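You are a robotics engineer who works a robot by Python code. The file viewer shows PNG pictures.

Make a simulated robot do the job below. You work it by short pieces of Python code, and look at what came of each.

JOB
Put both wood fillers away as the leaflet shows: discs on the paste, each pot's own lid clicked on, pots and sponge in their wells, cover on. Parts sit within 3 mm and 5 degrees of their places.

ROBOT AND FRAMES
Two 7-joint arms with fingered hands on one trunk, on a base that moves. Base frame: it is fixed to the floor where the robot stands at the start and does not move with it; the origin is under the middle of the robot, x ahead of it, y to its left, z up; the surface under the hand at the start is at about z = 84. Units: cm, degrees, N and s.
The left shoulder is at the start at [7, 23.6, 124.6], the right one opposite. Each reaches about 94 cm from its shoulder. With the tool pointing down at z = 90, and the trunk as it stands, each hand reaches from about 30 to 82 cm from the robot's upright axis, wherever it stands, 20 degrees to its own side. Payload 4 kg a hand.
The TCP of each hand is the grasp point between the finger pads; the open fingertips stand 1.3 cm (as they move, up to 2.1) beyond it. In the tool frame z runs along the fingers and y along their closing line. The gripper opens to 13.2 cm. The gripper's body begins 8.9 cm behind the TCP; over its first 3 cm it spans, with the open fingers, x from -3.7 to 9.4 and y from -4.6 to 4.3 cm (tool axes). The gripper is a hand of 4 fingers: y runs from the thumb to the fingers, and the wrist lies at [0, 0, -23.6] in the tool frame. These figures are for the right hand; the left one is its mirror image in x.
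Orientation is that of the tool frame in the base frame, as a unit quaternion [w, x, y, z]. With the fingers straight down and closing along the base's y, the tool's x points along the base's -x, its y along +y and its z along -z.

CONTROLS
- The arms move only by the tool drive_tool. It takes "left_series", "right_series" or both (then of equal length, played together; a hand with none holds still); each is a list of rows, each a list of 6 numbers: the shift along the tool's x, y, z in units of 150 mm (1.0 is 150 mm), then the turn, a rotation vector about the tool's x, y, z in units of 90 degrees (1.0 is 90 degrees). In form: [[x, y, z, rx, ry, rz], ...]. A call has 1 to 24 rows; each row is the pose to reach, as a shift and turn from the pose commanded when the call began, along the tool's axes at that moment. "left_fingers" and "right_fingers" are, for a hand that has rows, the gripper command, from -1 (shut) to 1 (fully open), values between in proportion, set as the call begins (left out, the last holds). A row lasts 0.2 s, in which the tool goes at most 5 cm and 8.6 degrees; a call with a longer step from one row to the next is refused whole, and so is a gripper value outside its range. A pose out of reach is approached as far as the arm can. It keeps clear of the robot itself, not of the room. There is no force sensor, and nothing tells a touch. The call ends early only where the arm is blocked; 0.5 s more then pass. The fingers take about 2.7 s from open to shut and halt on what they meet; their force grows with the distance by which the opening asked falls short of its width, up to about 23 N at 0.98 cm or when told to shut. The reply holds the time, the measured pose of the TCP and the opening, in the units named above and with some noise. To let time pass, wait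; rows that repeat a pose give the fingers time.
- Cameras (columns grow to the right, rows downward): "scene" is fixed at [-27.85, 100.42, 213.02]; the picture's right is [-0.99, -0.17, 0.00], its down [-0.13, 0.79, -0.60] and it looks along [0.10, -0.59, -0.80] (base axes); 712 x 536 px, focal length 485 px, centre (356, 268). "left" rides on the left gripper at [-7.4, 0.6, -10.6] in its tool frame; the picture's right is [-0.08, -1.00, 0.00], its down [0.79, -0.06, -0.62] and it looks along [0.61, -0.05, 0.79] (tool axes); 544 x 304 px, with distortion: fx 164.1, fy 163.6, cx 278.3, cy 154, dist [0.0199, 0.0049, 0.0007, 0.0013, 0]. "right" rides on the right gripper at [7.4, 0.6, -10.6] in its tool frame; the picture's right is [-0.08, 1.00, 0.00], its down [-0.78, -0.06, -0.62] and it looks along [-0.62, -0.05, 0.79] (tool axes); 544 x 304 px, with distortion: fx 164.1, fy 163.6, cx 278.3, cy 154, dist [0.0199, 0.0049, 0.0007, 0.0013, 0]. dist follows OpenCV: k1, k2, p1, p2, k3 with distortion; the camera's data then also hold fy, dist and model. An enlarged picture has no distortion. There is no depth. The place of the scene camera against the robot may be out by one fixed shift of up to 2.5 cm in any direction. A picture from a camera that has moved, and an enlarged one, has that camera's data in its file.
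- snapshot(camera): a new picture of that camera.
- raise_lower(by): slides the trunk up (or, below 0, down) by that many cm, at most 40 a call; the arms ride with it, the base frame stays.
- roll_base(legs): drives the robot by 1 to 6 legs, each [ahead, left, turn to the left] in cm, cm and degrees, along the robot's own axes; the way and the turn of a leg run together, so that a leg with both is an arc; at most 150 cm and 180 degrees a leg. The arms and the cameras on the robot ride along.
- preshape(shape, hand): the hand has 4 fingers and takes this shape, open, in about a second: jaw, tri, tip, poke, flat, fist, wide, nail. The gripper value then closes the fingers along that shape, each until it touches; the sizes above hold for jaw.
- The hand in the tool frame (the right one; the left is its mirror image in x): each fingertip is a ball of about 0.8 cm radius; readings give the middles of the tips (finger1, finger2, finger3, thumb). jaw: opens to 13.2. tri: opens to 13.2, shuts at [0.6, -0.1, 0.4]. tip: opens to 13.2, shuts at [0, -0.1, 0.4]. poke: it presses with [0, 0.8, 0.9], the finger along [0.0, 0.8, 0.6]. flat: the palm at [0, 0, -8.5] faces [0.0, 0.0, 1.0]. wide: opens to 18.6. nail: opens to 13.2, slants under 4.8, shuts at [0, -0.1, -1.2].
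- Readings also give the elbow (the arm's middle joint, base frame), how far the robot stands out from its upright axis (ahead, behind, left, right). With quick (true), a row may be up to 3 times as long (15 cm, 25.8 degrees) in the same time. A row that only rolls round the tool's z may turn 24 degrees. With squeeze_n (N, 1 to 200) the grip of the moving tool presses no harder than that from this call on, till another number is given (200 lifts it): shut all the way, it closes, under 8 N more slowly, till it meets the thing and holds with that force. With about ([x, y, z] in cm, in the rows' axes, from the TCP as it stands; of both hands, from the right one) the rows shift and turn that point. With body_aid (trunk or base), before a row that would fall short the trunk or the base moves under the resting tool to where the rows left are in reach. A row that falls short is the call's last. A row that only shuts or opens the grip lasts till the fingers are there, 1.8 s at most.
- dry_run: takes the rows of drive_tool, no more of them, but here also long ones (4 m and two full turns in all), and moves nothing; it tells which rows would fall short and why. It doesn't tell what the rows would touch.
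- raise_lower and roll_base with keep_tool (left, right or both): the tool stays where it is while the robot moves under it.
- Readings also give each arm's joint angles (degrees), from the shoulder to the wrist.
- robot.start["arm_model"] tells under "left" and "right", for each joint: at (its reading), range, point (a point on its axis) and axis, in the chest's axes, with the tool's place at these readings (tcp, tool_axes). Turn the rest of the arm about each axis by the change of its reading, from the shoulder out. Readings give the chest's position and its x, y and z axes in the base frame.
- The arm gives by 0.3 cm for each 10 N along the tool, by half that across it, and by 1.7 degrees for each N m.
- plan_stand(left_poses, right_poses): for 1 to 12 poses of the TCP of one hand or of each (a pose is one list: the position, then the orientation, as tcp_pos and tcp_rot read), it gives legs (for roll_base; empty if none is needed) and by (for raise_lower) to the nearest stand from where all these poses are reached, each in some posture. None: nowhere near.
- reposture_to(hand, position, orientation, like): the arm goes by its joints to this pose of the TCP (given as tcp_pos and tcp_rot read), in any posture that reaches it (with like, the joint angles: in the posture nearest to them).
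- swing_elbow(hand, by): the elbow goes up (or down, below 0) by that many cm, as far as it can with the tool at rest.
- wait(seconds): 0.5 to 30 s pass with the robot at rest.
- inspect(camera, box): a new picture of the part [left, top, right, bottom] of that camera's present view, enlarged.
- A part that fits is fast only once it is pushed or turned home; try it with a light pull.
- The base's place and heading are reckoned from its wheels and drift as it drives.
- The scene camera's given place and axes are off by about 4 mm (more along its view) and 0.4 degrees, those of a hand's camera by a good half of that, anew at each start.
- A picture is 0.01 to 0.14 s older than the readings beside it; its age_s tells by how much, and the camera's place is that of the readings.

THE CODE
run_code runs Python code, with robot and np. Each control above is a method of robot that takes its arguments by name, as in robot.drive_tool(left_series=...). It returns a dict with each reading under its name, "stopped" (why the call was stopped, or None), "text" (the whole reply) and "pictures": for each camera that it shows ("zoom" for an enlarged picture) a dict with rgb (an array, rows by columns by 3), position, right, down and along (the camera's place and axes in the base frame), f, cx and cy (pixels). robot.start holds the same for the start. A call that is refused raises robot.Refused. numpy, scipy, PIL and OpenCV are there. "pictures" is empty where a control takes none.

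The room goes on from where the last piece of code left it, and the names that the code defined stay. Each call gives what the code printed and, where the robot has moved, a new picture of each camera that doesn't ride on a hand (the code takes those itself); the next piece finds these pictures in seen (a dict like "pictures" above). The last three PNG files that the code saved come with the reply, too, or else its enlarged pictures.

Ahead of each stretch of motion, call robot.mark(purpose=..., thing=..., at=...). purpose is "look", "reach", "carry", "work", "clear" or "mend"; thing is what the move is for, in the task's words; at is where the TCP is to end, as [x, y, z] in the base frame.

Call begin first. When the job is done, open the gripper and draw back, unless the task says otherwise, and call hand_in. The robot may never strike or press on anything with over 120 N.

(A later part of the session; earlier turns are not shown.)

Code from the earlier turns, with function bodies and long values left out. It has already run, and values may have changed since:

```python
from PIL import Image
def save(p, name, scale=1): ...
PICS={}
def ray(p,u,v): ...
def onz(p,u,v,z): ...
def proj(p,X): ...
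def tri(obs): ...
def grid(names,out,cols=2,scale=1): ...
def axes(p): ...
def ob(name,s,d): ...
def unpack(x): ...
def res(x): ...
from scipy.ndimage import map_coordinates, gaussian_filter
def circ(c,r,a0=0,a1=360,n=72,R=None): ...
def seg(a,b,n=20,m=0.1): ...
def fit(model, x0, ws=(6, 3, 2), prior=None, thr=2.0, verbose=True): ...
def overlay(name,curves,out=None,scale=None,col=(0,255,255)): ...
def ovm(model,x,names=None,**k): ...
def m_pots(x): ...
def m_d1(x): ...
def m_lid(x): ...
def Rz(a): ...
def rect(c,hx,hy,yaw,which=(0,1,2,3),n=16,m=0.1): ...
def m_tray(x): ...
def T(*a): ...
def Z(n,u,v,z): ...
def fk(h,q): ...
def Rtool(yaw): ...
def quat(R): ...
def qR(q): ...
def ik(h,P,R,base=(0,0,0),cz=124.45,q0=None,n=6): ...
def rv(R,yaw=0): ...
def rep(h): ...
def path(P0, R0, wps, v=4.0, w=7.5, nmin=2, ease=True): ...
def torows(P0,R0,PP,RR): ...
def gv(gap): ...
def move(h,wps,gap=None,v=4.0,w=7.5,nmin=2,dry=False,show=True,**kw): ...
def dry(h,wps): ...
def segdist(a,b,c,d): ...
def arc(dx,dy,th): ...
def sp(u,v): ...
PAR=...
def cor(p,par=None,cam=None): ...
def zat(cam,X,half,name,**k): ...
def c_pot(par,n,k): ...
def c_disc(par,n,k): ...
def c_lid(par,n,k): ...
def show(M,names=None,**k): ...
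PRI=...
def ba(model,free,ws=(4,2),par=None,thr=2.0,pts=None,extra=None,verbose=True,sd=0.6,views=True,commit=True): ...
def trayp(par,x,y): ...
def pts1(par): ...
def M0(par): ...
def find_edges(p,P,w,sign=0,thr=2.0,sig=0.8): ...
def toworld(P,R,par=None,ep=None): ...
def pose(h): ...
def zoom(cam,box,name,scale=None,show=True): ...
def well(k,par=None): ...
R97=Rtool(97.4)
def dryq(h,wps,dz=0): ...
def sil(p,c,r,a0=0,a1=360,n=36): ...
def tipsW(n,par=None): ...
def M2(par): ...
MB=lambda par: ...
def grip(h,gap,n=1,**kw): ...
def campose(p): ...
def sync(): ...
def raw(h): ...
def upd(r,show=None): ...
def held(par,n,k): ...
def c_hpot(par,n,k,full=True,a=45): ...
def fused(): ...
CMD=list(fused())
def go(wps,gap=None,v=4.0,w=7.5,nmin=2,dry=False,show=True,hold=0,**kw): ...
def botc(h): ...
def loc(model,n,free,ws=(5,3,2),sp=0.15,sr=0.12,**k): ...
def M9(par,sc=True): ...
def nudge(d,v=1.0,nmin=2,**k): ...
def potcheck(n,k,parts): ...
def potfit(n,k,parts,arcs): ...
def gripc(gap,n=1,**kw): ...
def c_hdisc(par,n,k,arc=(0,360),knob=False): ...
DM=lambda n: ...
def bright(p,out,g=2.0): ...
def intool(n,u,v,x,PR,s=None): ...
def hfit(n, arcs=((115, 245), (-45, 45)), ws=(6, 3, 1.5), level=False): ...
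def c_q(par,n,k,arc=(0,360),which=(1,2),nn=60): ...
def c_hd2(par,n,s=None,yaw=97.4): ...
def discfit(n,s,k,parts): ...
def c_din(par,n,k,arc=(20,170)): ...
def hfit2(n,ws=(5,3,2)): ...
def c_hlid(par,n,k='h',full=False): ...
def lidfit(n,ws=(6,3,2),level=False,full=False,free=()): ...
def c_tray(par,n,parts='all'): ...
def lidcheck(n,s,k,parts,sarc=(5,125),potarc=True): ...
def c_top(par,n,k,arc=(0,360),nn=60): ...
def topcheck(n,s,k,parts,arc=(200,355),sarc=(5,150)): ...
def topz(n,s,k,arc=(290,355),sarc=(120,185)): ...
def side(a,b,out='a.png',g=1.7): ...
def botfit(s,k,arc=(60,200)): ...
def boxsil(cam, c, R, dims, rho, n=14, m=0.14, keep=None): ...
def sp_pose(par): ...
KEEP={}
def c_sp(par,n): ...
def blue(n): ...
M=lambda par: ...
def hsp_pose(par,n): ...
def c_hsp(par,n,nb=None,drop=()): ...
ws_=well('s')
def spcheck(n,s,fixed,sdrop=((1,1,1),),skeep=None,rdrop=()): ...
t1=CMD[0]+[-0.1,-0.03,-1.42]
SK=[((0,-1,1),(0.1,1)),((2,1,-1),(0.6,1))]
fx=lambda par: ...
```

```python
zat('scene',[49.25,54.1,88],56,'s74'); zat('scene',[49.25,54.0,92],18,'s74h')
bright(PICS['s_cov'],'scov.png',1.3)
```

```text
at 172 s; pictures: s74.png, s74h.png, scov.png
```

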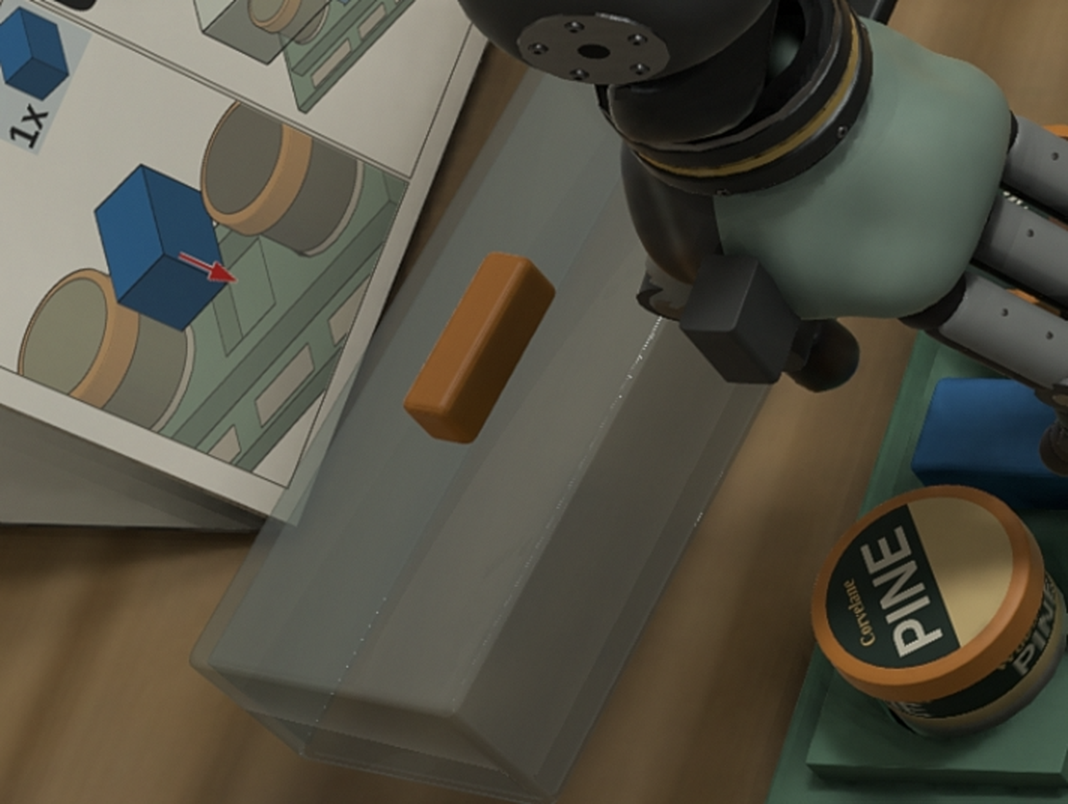

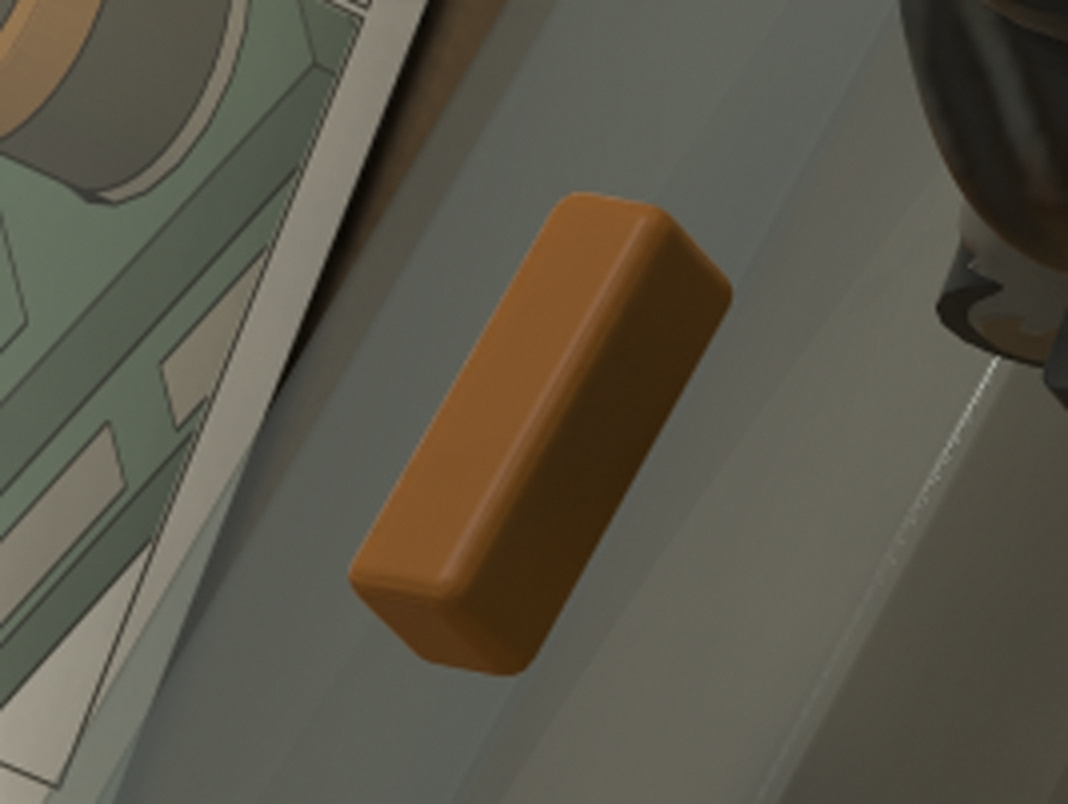

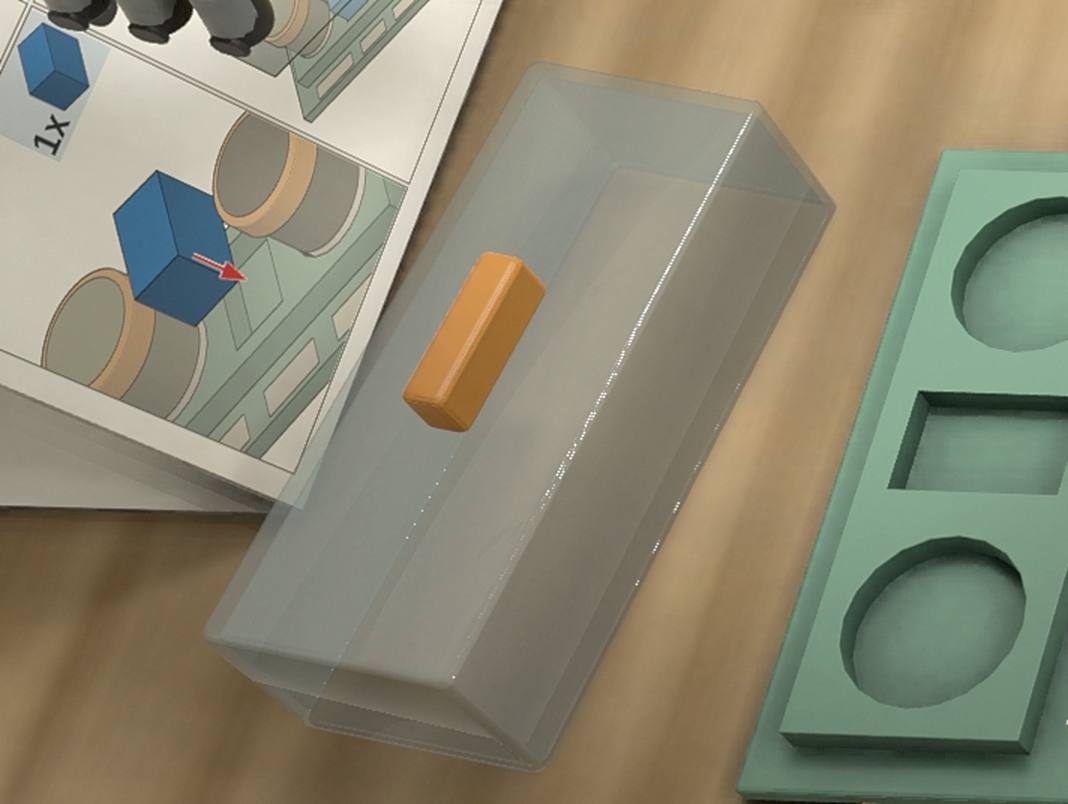

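```python
PAR['cv']=np.array([49.25,54.1,-1.8]); PAR['cdim']=np.array([7.9,19.5,6.6]); PAR['hd']=np.array([1.35,4.95,2.25]); PAR['ho']=np.zeros(2); PAR['cz']=np.array([84.0]); PAR['crho']=np.array([0.08,0.22])
def cov_parts(par,n,b,R,what='ch',tag='',sel=None):
    # b = bottom centre of the cover, R its axes (x narrow, y long, z up)
    cam=cor(PICS[n],par)['position']; M=[]
    for w in what:
        if w=='c': c=b+R[:,2]*par['cdim'][2]/2; dims=par['cdim']; rho=par['crho'][0]; nn=24; m=0.06
        else: c=b+R[:,2]*(par['cdim'][2]+par['hd'][2]/2)+R[:,:2]@par['ho']; dims=par['hd']; rho=par['crho'][1]; nn=12; m=0.2
        kk=(w,tag,n)
        if kk not in KEEP: KEEP[kk]=list(boxsil(cam,c,R,dims,rho))
        S=boxsil(cam,c,R,dims,rho,n=nn,m=m,keep=KEEP[kk] if sel is None or w not in sel else [k for k,_ in sel[w]])
        if sel is None or w not in sel: M+=[(n,P,0) for P in S.values()]
        else:
            for k,(a,b_) in sel[w]: P=S[k]; M.append((n,seg(P[0]+(P[-1]-P[0])*a,P[0]+(P[-1]-P[0])*b_,nn,0),0))
    return M
def c_cov(par,n,what='ch',sel=None): return cov_parts(par,n,np.array([*par['cv'][:2],par['cz'][0]]),Rz(par['cv'][2]),what,'',sel)
M=lambda par:c_cov(par,'s_cov')+c_cov(par,'s74h','h')
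ba(M,['cv','cdim','hd','ho'],ws=(5,3,2),views=False); show(M(PAR)); print(KEEP[('c','','s_cov')])
```

```text
cv [49.1, 54.293, -1.755] +- [0.02, 0.01, 0.12]
cdim [7.73, 19.477, 7.064] +- [0.03, 0.02, 0.05]
hd [1.329, 4.945, 2.162] +- [0.02, 0.01, 0.02]
ho [-0.016, 0.002] +- [0.02, 0.01]
s_cov 0.15 211/216 | s74h 0.15 72/72
[(0, 1, -1), (0, -1, 1), (1, 1, 1), (1, -1, -1), (2, 1, 1), (2, -1, -1)]
at 172 s; pictures: s_cov_o.png, s74h_o.png
```

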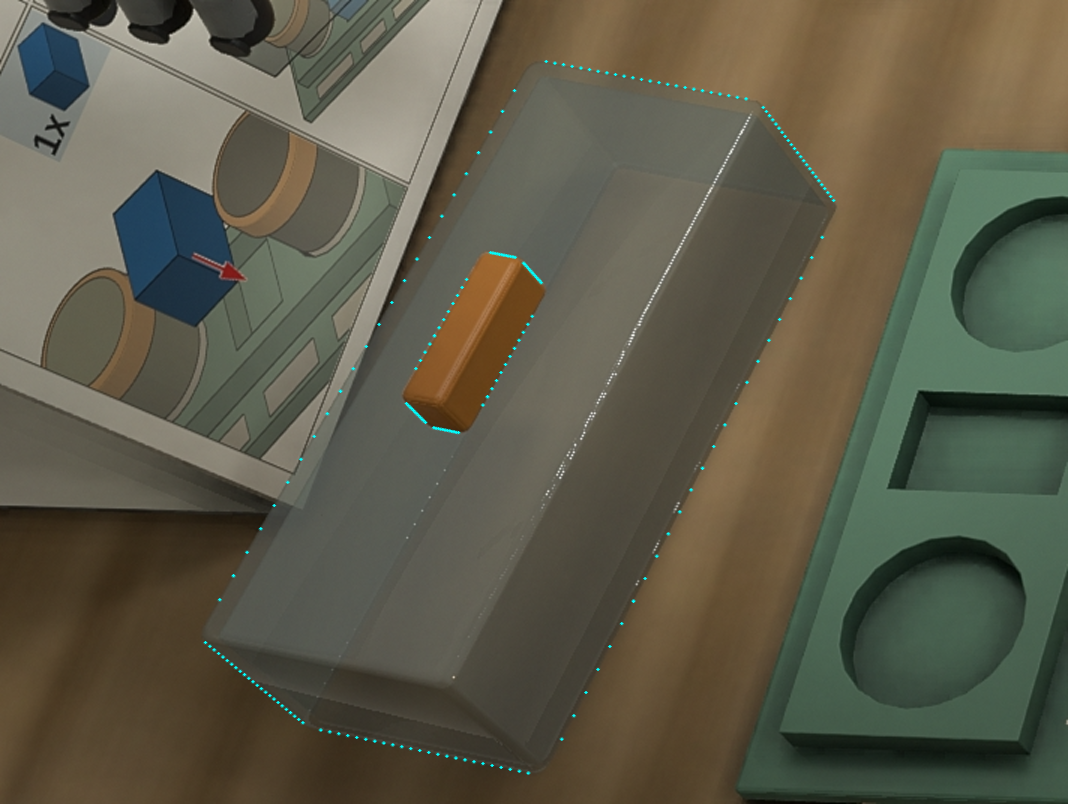

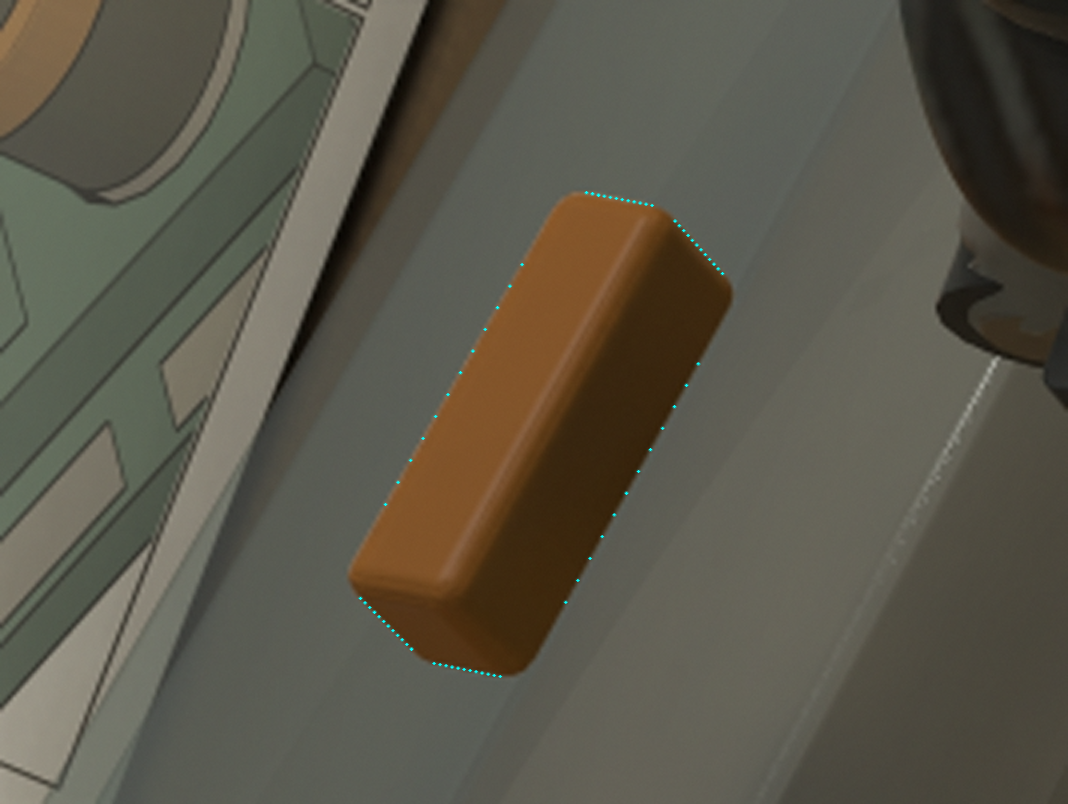

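```python
Rc=Rtool(88.5)
hc=np.array([*PAR['cv'][:2],0])
tgt=hc-Rc@np.array([0.1,0.15,0])-np.array([0.1,0.12,0]); tgt[2]=96.0; print(tgt)
robot.mark(purpose="reach",thing="cover",at=[float(tgt[0]),float(tgt[1]),92.8])
wps=[(np.array([37.2,52.6,95.6]),Rtool(96)),(np.array([44,53.6,97.0]),Rtool(91)),(tgt,Rc)]
go(wps,v=3.0,dry=True)
r=go(wps,v=3.0,gap=3.2,hold=1)
zoom('right',[120,0,440,200],'r75',show=False); zat('scene',[49.25,54.1,88],60,'s75',show=False)
show(c_cov(PAR,'r75')+c_cov(PAR,'s75')); print(KEEP[('c','','r75')],KEEP[('h','','r75')])
```

```text
[49.15 54.27 96.  ]
8 every row is in reach
t 174.4 right [49.22 54.26 96.12] yaw 88.16 tilt [-0.3  -0.47] gap 3.2 q [88.7, 3.4, -118.9, 38.2, -70.1, 21.0, -6.3] el [35.67, 28.63, 135.01] chest [-10.28, 18.05, 137.31]
   tips [[2.29, 2.52, 0.59], [0.03, 2.41, 0.46], [-2.29, 2.42, 0.45], [0.05, -2.61, 0.38]] jaw
   rows 9 cmd [49.15 54.27 96.  ] meas-cmd [ 0.1  -0.06  0.13] [-0.28 -0.45 -0.33]
[(0, 1, 1), (0, -1, 1), (1, 1, 1), (1, -1, 1)] [(0, 1, 1), (0, -1, -1), (1, 1, 1), (1, -1, 1), (2, 1, -1), (2, -1, -1)]
at 174 s; pictures: scene, r75_o.png, s75_o.png
```

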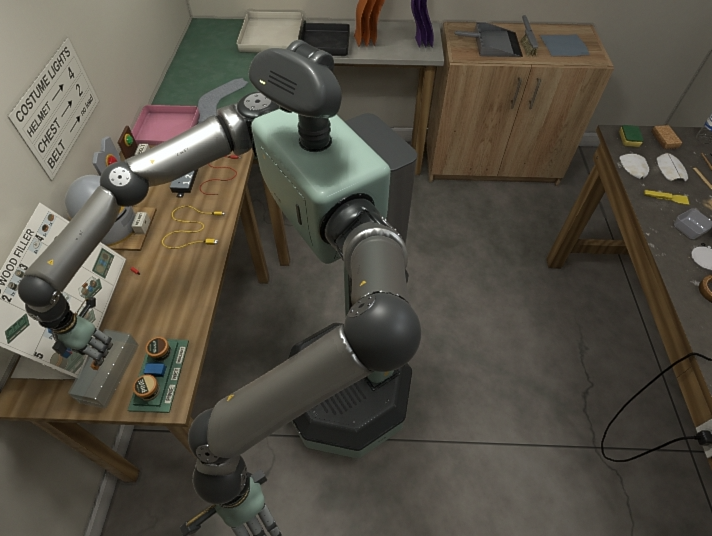

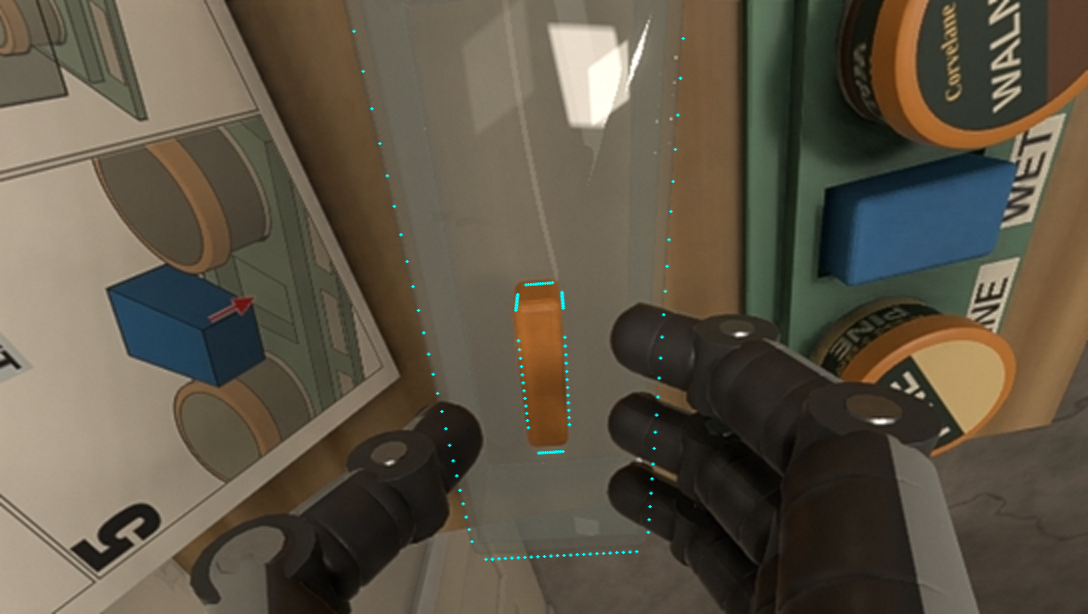

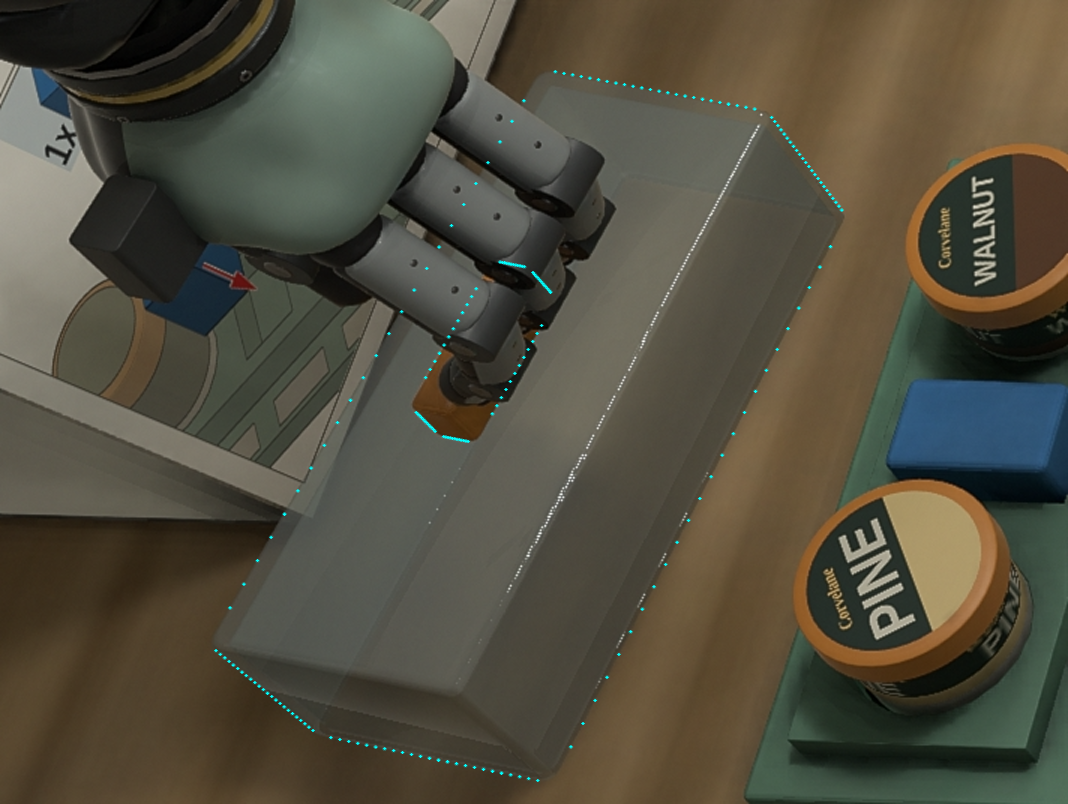

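```python
key='v_'+PICS['r75']['view']; PAR[key]=np.zeros(6); PRI[key]=(np.zeros(6),[.15]*3+[.12]*3)
selr={'c':[((1,1,1),(0.2,0.5)),((1,-1,1),(0.2,0.45)),((0,1,1),(0,0.9))]}
zoom('right',[300,0,440,160],'r75t',show=False)
def M(par):
    return c_cov(par,'s_cov')+c_cov(par,'s74h','h')+c_cov(par,'r75','ch',selr)+c_top(par,'r75','w',(-10,120),30)+c_top(par,'r75','p',(100,200),20)
ba(M,['cv','cdim','hd','ho',key],ws=(7,4,2),views=False,verbose=2); show(M(PAR),['r75'])
P,R=held(PAR,'r75',None); ht=np.array([*PAR['cv'][:2],84+PAR['cdim'][2]+PAR['hd'][2]])
print('tool',P,'vs cmd',P-CMD[0],'yaw',np.degrees(np.arctan2(-R[0,1],R[1,1])),'handle top',ht,'in tool',R.T@(ht-P))
b=np.array([*PAR['cv'][:2],84.0]); Rr=Rz(PAR['cv'][2])
p=zat('scene',b+Rr@[-1.5,9.7,1.0],22,'s76',show=False); bright(p,'a.png',1.8)
p=zat('scene',b+Rr@[-3.0,-9.2,3.0],18,'s77',show=False); bright(p,'b.png',1.8)
```

```text
cv [49.254, 54.228, -1.735] +- [0.02, 0.01, 0.12]
cdim [7.758, 19.57, 6.812] +- [0.03, 0.02, 0.03]
hd [1.34, 4.953, 2.154] +- [0.01, 0.01, 0.02]
ho [-0.003, -0.031] +- [0.01, 0.01]
v_right_174.4 [-0.093, -0.034, -0.063, -0.002, -0.002, -0.071] +- [0.04, 0.04, 0.03, 0.11, 0.1, 0.1]
s_cov 0.25 192/216 | s74h 0.12 72/72 | r75 0.12 172/194
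tool [49.31 54.19 96.15] vs cmd [ 0.15 -0.08  0.15] yaw 88.21220141011493 handle top [49.25 54.23 92.97] in tool [-0.05  0.08  3.18]
at 174 s; pictures: r75_o.png, a.png, b.png
```

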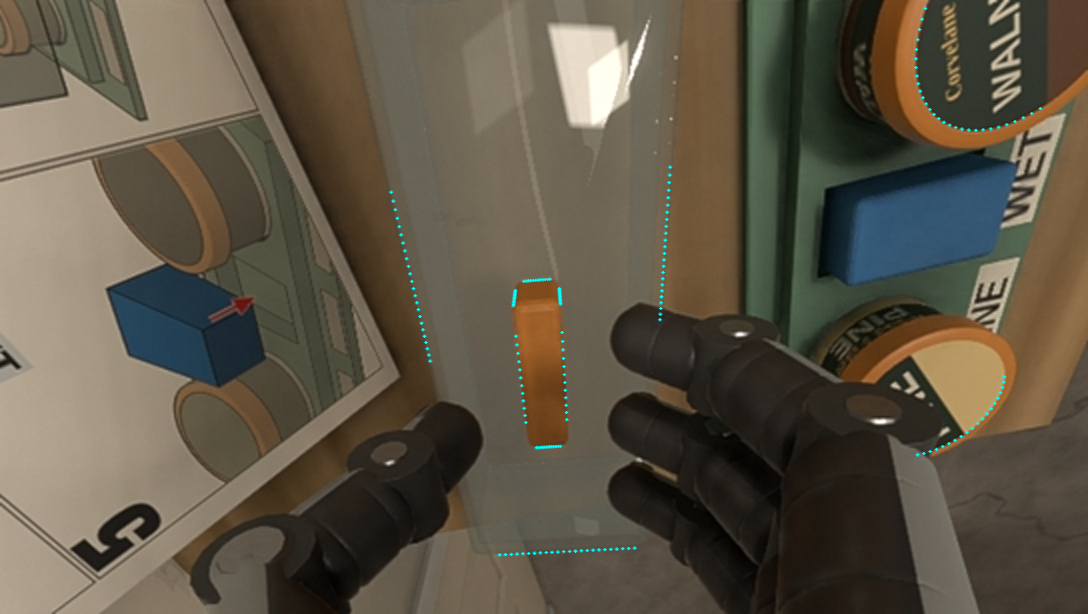

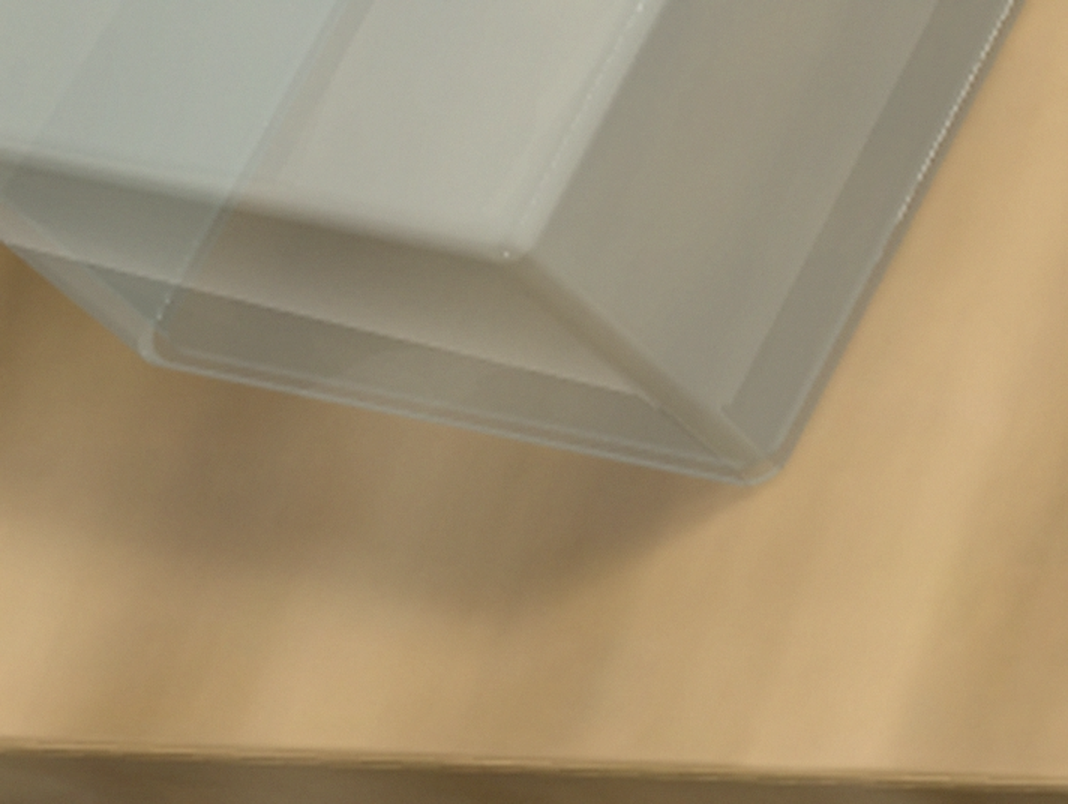

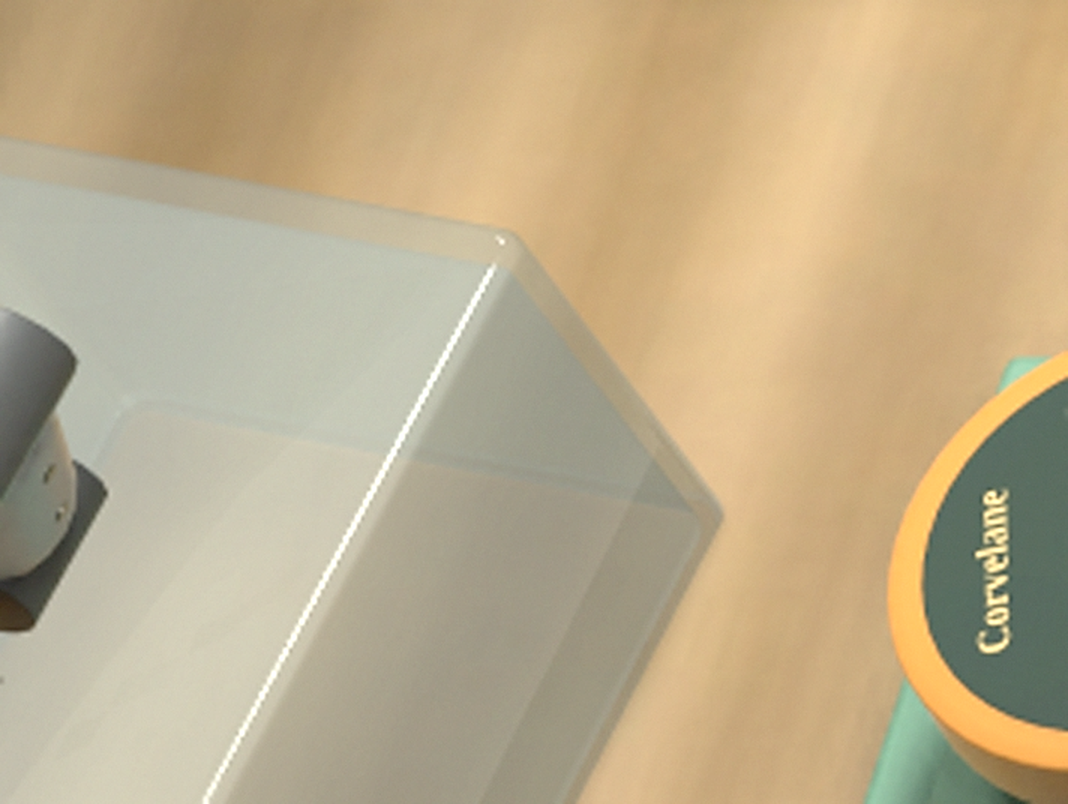

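```python
PAR['crho']=np.array([0.3,0.22]); PAR['cwall']=np.array([0.22])
def cov_edge(par,n,b,R,key,rg=(0,1),nn=24):
    cam=cor(PICS[n],par)['position']; W,L,H=par['cdim']
    inner=len(key)==4; k=key[:3]
    bottom=k[0]!=2 and k[2]==-1
    if inner: dims=[W-2*par['cwall'][0],L-2*par['cwall'][0],H]; rho=0.001
    else: dims=[W,L,H]; rho=0.03 if bottom else par['crho'][0]
    P=boxsil(cam,b+R[:,2]*H/2,R,dims,rho,n=2,m=0.0,keep=[k])[k]
    return (n,seg(P[0]+(P[1]-P[0])*rg[0],P[0]+(P[1]-P[0])*rg[1],nn,0),0)
def cov_h(par,n,b,R,sel=None,tag=''): return cov_parts(par,n,b,R,'h',tag,None if sel is None else {'h':sel})
def tb(par): return np.array([*par['cv'][:2],par['cz'][0]]),Rz(par['cv'][2])
F=(0.07,0.93)
E_s=[((0,1,-1),F),((0,-1,1),F),((1,1,1),F),((1,-1,-1),(.04,.96)),((2,1,1),(.1,.85)),((2,-1,-1),(.1,.85))]
def M(par):
    b,R=tb(par)
    m=[cov_edge(par,'s_cov',b,R,k,rg) for k,rg in E_s]+cov_h(par,'s74h',b,R)+cov_h(par,'r75',b,R)
    m+=[cov_edge(par,'r75',b,R,k,rg) for k,rg in [((1,1,1),(0.22,0.52)),((1,-1,1),(0.22,0.42)),((0,1,1),(0.1,0.9))]]
    m+=[cov_edge(par,'s76',b,R,k,rg) for k,rg in [((0,1,-1),F),((1,-1,-1),(0.7,0.96))]]
    m+=[cov_edge(par,'s77',b,R,k,rg) for k,rg in [((0,-1,1),(0.07,0.7)),((2,-1,-1),(.1,.85)),((1,-1,-1),(0.04,0.2))]]
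    return m+c_top(par,'r75','w',(-10,120),30)+c_top(par,'r75','p',(100,170),20)
PRI['crho']=(np.array([0.3,0.22]),[0.1,0.03])
ba(M,['cv','cdim','hd','ho','crho',key],ws=(4,3,2),views=False,verbose=2,thr=1.2)
b,R=tb(PAR)
mi=[cov_edge(PAR,'s76',b,R,k,rg) for k,rg in [((0,1,-1,'i'),F),((1,-1,-1,'i'),(0.7,0.96)),((1,1,-1,'i'),(0.7,0.96))]]+[cov_edge(PAR,'s77',b,R,k,rg) for k,rg in [((0,-1,-1,'i'),F),((1,-1,-1,'i'),(0.04,0.2))]]
show(M(PAR)+mi,['s76','s77'])
```

```text
cv [49.317, 54.172, -1.883] +- [0.02, 0.01, 0.08]
cdim [7.872, 19.659, 6.762] +- [0.04, 0.03, 0.03]
hd [1.344, 4.956, 2.162] +- [0.02, 0.02, 0.02]
ho [-0.034, 0.006] +- [0.01, 0.01]
crho [0.295, 0.225] +- [0.05, 0.03]
v_right_174.4 [-0.134, -0.043, -0.095, 0.001, -0.017, 0.008] +- [0.04, 0.04, 0.03, 0.1, 0.1, 0.1]
s_cov 0.22 122/144 | s74h 0.18 71/72 | r75 0.15 191/194 | s76 0.37 48/48 | s77 0.19 48/72
at 174 s; pictures: s76_o.png, s77_o.png
```

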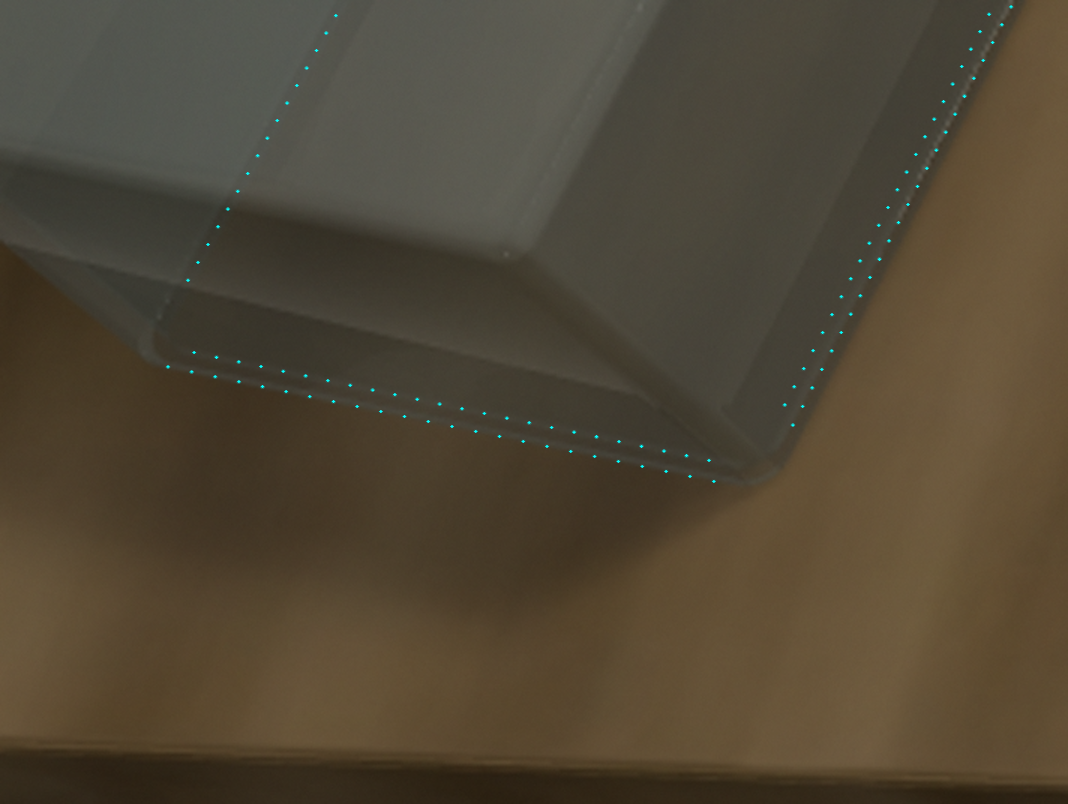

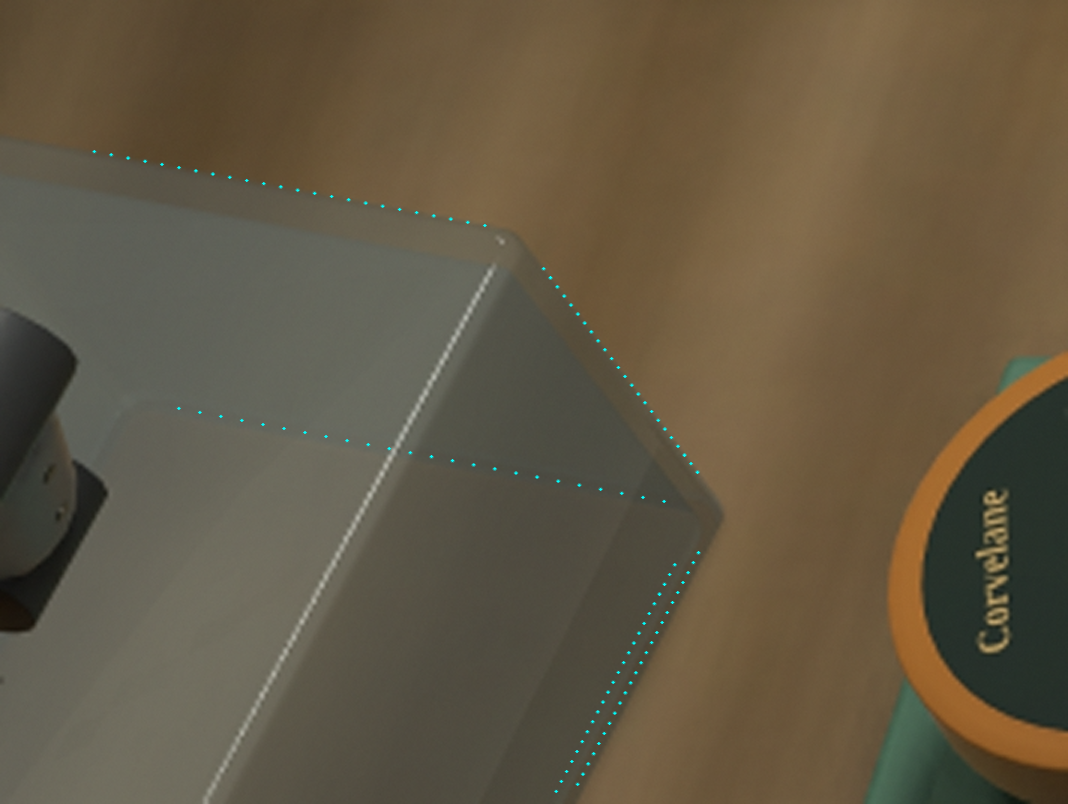

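```python
from PIL import ImageDraw
def crop(n,box,curves=(),sc=5,g=(1,99.5),out='a.png',ret=False):
    p=PICS[n]; a=np.asarray(p['rgb']).astype(float); x0,y0,x1,y1=box; a=a[y0:y1,x0:x1]
    lo,hi=np.percentile(a,g); a=np.clip((a-lo)/(hi-lo),0,1)*255
    im=Image.fromarray(a.astype(np.uint8)).resize(((x1-x0)*sc,(y1-y0)*sc),Image.BICUBIC); d=ImageDraw.Draw(im); q=cor(p)
    for m in curves:
        if m[0]!=n: continue
        for u,v in proj(q,m[1]): u=(u-x0)*sc; v=(v-y0)*sc; d.ellipse([u-1.2,v-1.2,u+1.2,v+1.2],fill=(255,0,0))
    if ret: return im
    im.save(out)
def allb(n,b,R,nn=40): return [cov_edge(PAR,n,b,R,k,(0,1),nn) for k in [(0,1,-1),(0,-1,-1),(1,1,-1),(1,-1,-1),(0,1,-1,'i'),(0,-1,-1,'i'),(1,1,-1,'i'),(1,-1,-1,'i')]]
crop('r66',(0,40,150,240),allb('r66',b,R,80),out='a.png'); crop('r71',(0,0,150,200),allb('r71',b,R,80),out='b.png'); crop('s76',(400,120,712,360),allb('s76',b,R,60),sc=4,out='c.png')
```

```text
at 174 s; pictures: a.png, b.png, c.png
```

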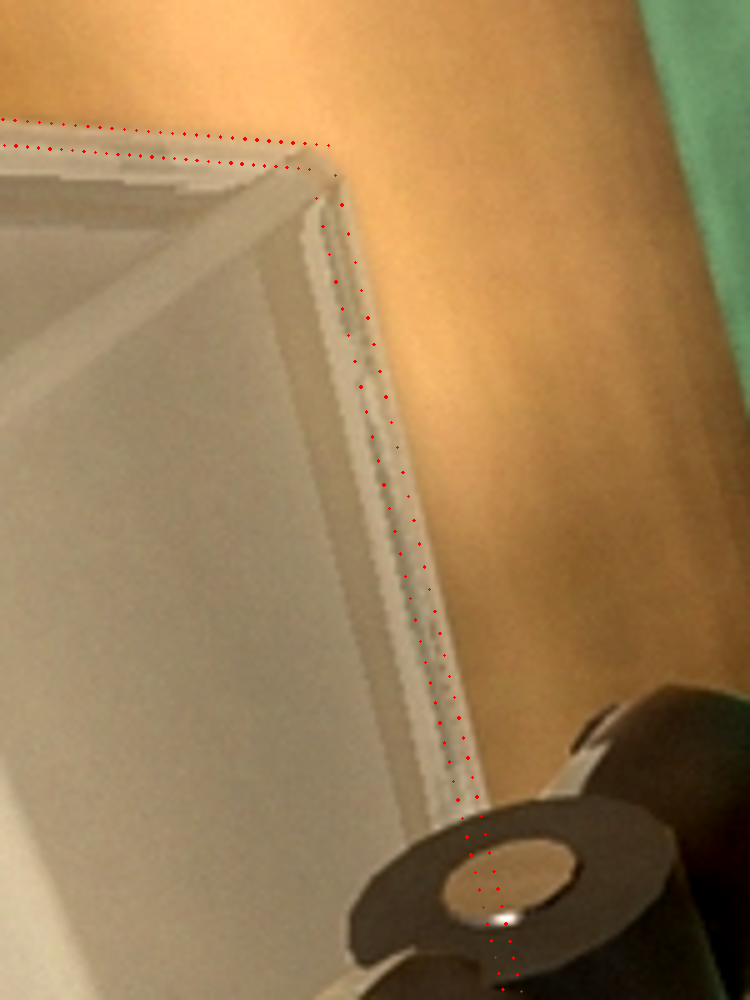

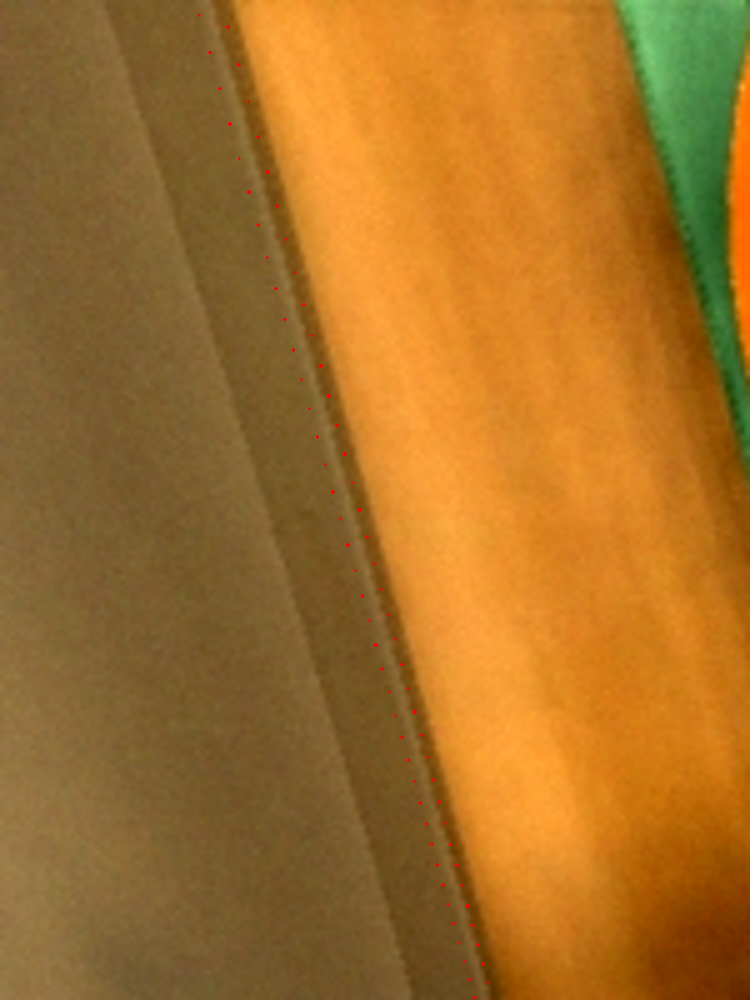

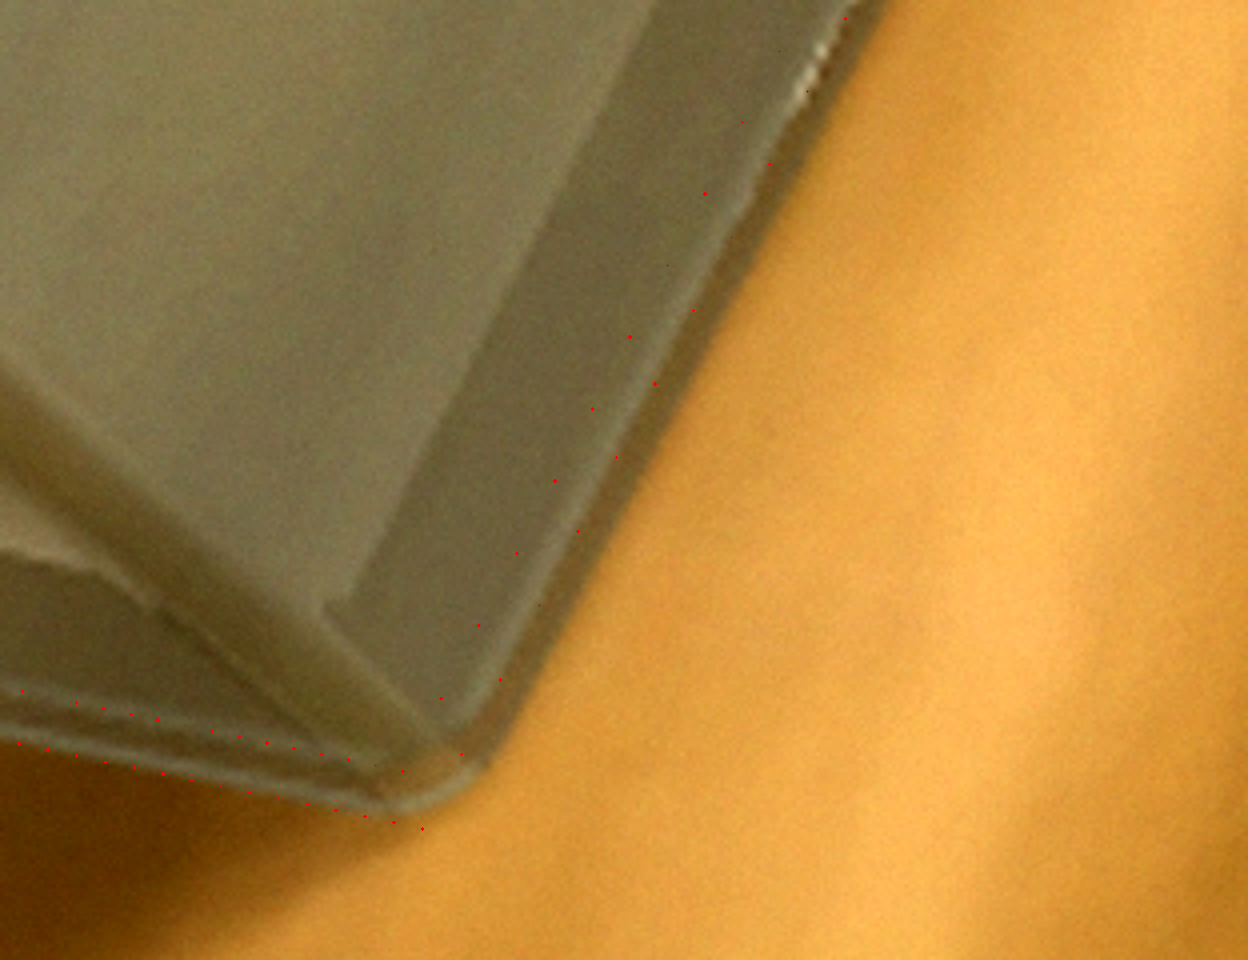

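```python
def chroma(n):
    p=dict(PICS[n]); a=gaussian_filter(np.asarray(p['rgb']).astype(float),(0.5,0.5,0)); g=(a[...,0]-a[...,2])
    g=np.clip(60+g*2.0,0,255); p['rgb']=np.repeat(g[...,None],3,2).astype(np.uint8)
    for k in list(p):
        if k.startswith('_g'): p.pop(k)
    PICS[n+'c']=p; return n+'c'
for n in ['s_cov','s75','s76','s77','r75','r66','r71','r63']: chroma(n)
PAR['cdim'][0]=8.0; PAR['cv'][0]-=0.07
def M(par,c='c'):
    b,R=tb(par)
    m=[cov_edge(par,'s_cov'+c,b,R,k,rg) for k,rg in [((0,1,-1),F),((0,-1,1),F),((1,1,1),(0.05,0.35)),((1,1,1),(0.8,0.95)),((1,-1,-1),(.04,.96)),((2,1,1),(.1,.85)),((2,-1,-1),(.1,.85))]]+cov_h(par,'s74h',b,R)+cov_h(par,'r75',b,R)
    m+=[cov_edge(par,'r75'+c,b,R,k,rg) for k,rg in [((1,1,1),(0.22,0.52)),((1,-1,1),(0.22,0.42))]]+[cov_edge(par,'r75',b,R,(0,1,1),(0.1,0.9))]
    m+=[cov_edge(par,'s76'+c,b,R,k,rg) for k,rg in [((0,1,-1),F),((1,-1,-1),(0.7,0.96))]]
    m+=[cov_edge(par,'s77'+c,b,R,k,rg) for k,rg in [((0,-1,1),(0.07,0.7)),((2,-1,-1),(.1,.85)),((1,-1,-1),(0.04,0.2))]]
    m+=[cov_edge(par,'r66'+c,b,R,k,rg) for k,rg in [((0,-1,-1),(0.05,0.35)),((1,-1,-1),(0.03,0.3))]]
    m+=[cov_edge(par,'r71'+c,b,R,k,rg) for k,rg in [((1,-1,-1),(0.15,0.5))]]
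    return m+c_top(par,'r75','w',(-10,120),30)+c_top(par,'r75','p',(100,170),20)
ba(M,['cv','cdim','hd','ho','crho',key],ws=(7,4,2),views=False,verbose=2,thr=1.5)
b,R=tb(PAR)
show(M(PAR,''),['s_cov']); crop('r66',(0,40,150,240),allb('r66',b,R,80),out='a.png'); crop('s76',(400,120,712,360),allb('s76',b,R,60),sc=4,out='c.png')
```

```text
cv [49.276, 54.178, -1.681] +- [0.01, 0.01, 0.03]
cdim [8.041, 19.661, 6.857] +- [0.02, 0.01, 0.02]
hd [1.347, 4.951, 2.13] +- [0.02, 0.02, 0.02]
ho [-0.045, 0.03] +- [0.01, 0.01]
crho [0.428, 0.213] +- [0.03, 0.03]
v_right_174.4 [-0.087, -0.018, -0.061, -0.003, 0.014, -0.129] +- [0.03, 0.04, 0.03, 0.1, 0.1, 0.09]
s_covc 0.11 168/168 | s74h 0.21 72/72 | r75 0.21 143/146 | r75c 0.23 48/48 | s76c 0.11 48/48 | s77c 0.17 72/72 | r66c 0.08 46/48 | r71c 0.06 24/24
at 174 s; pictures: s_cov_o.png, a.png, c.png
```

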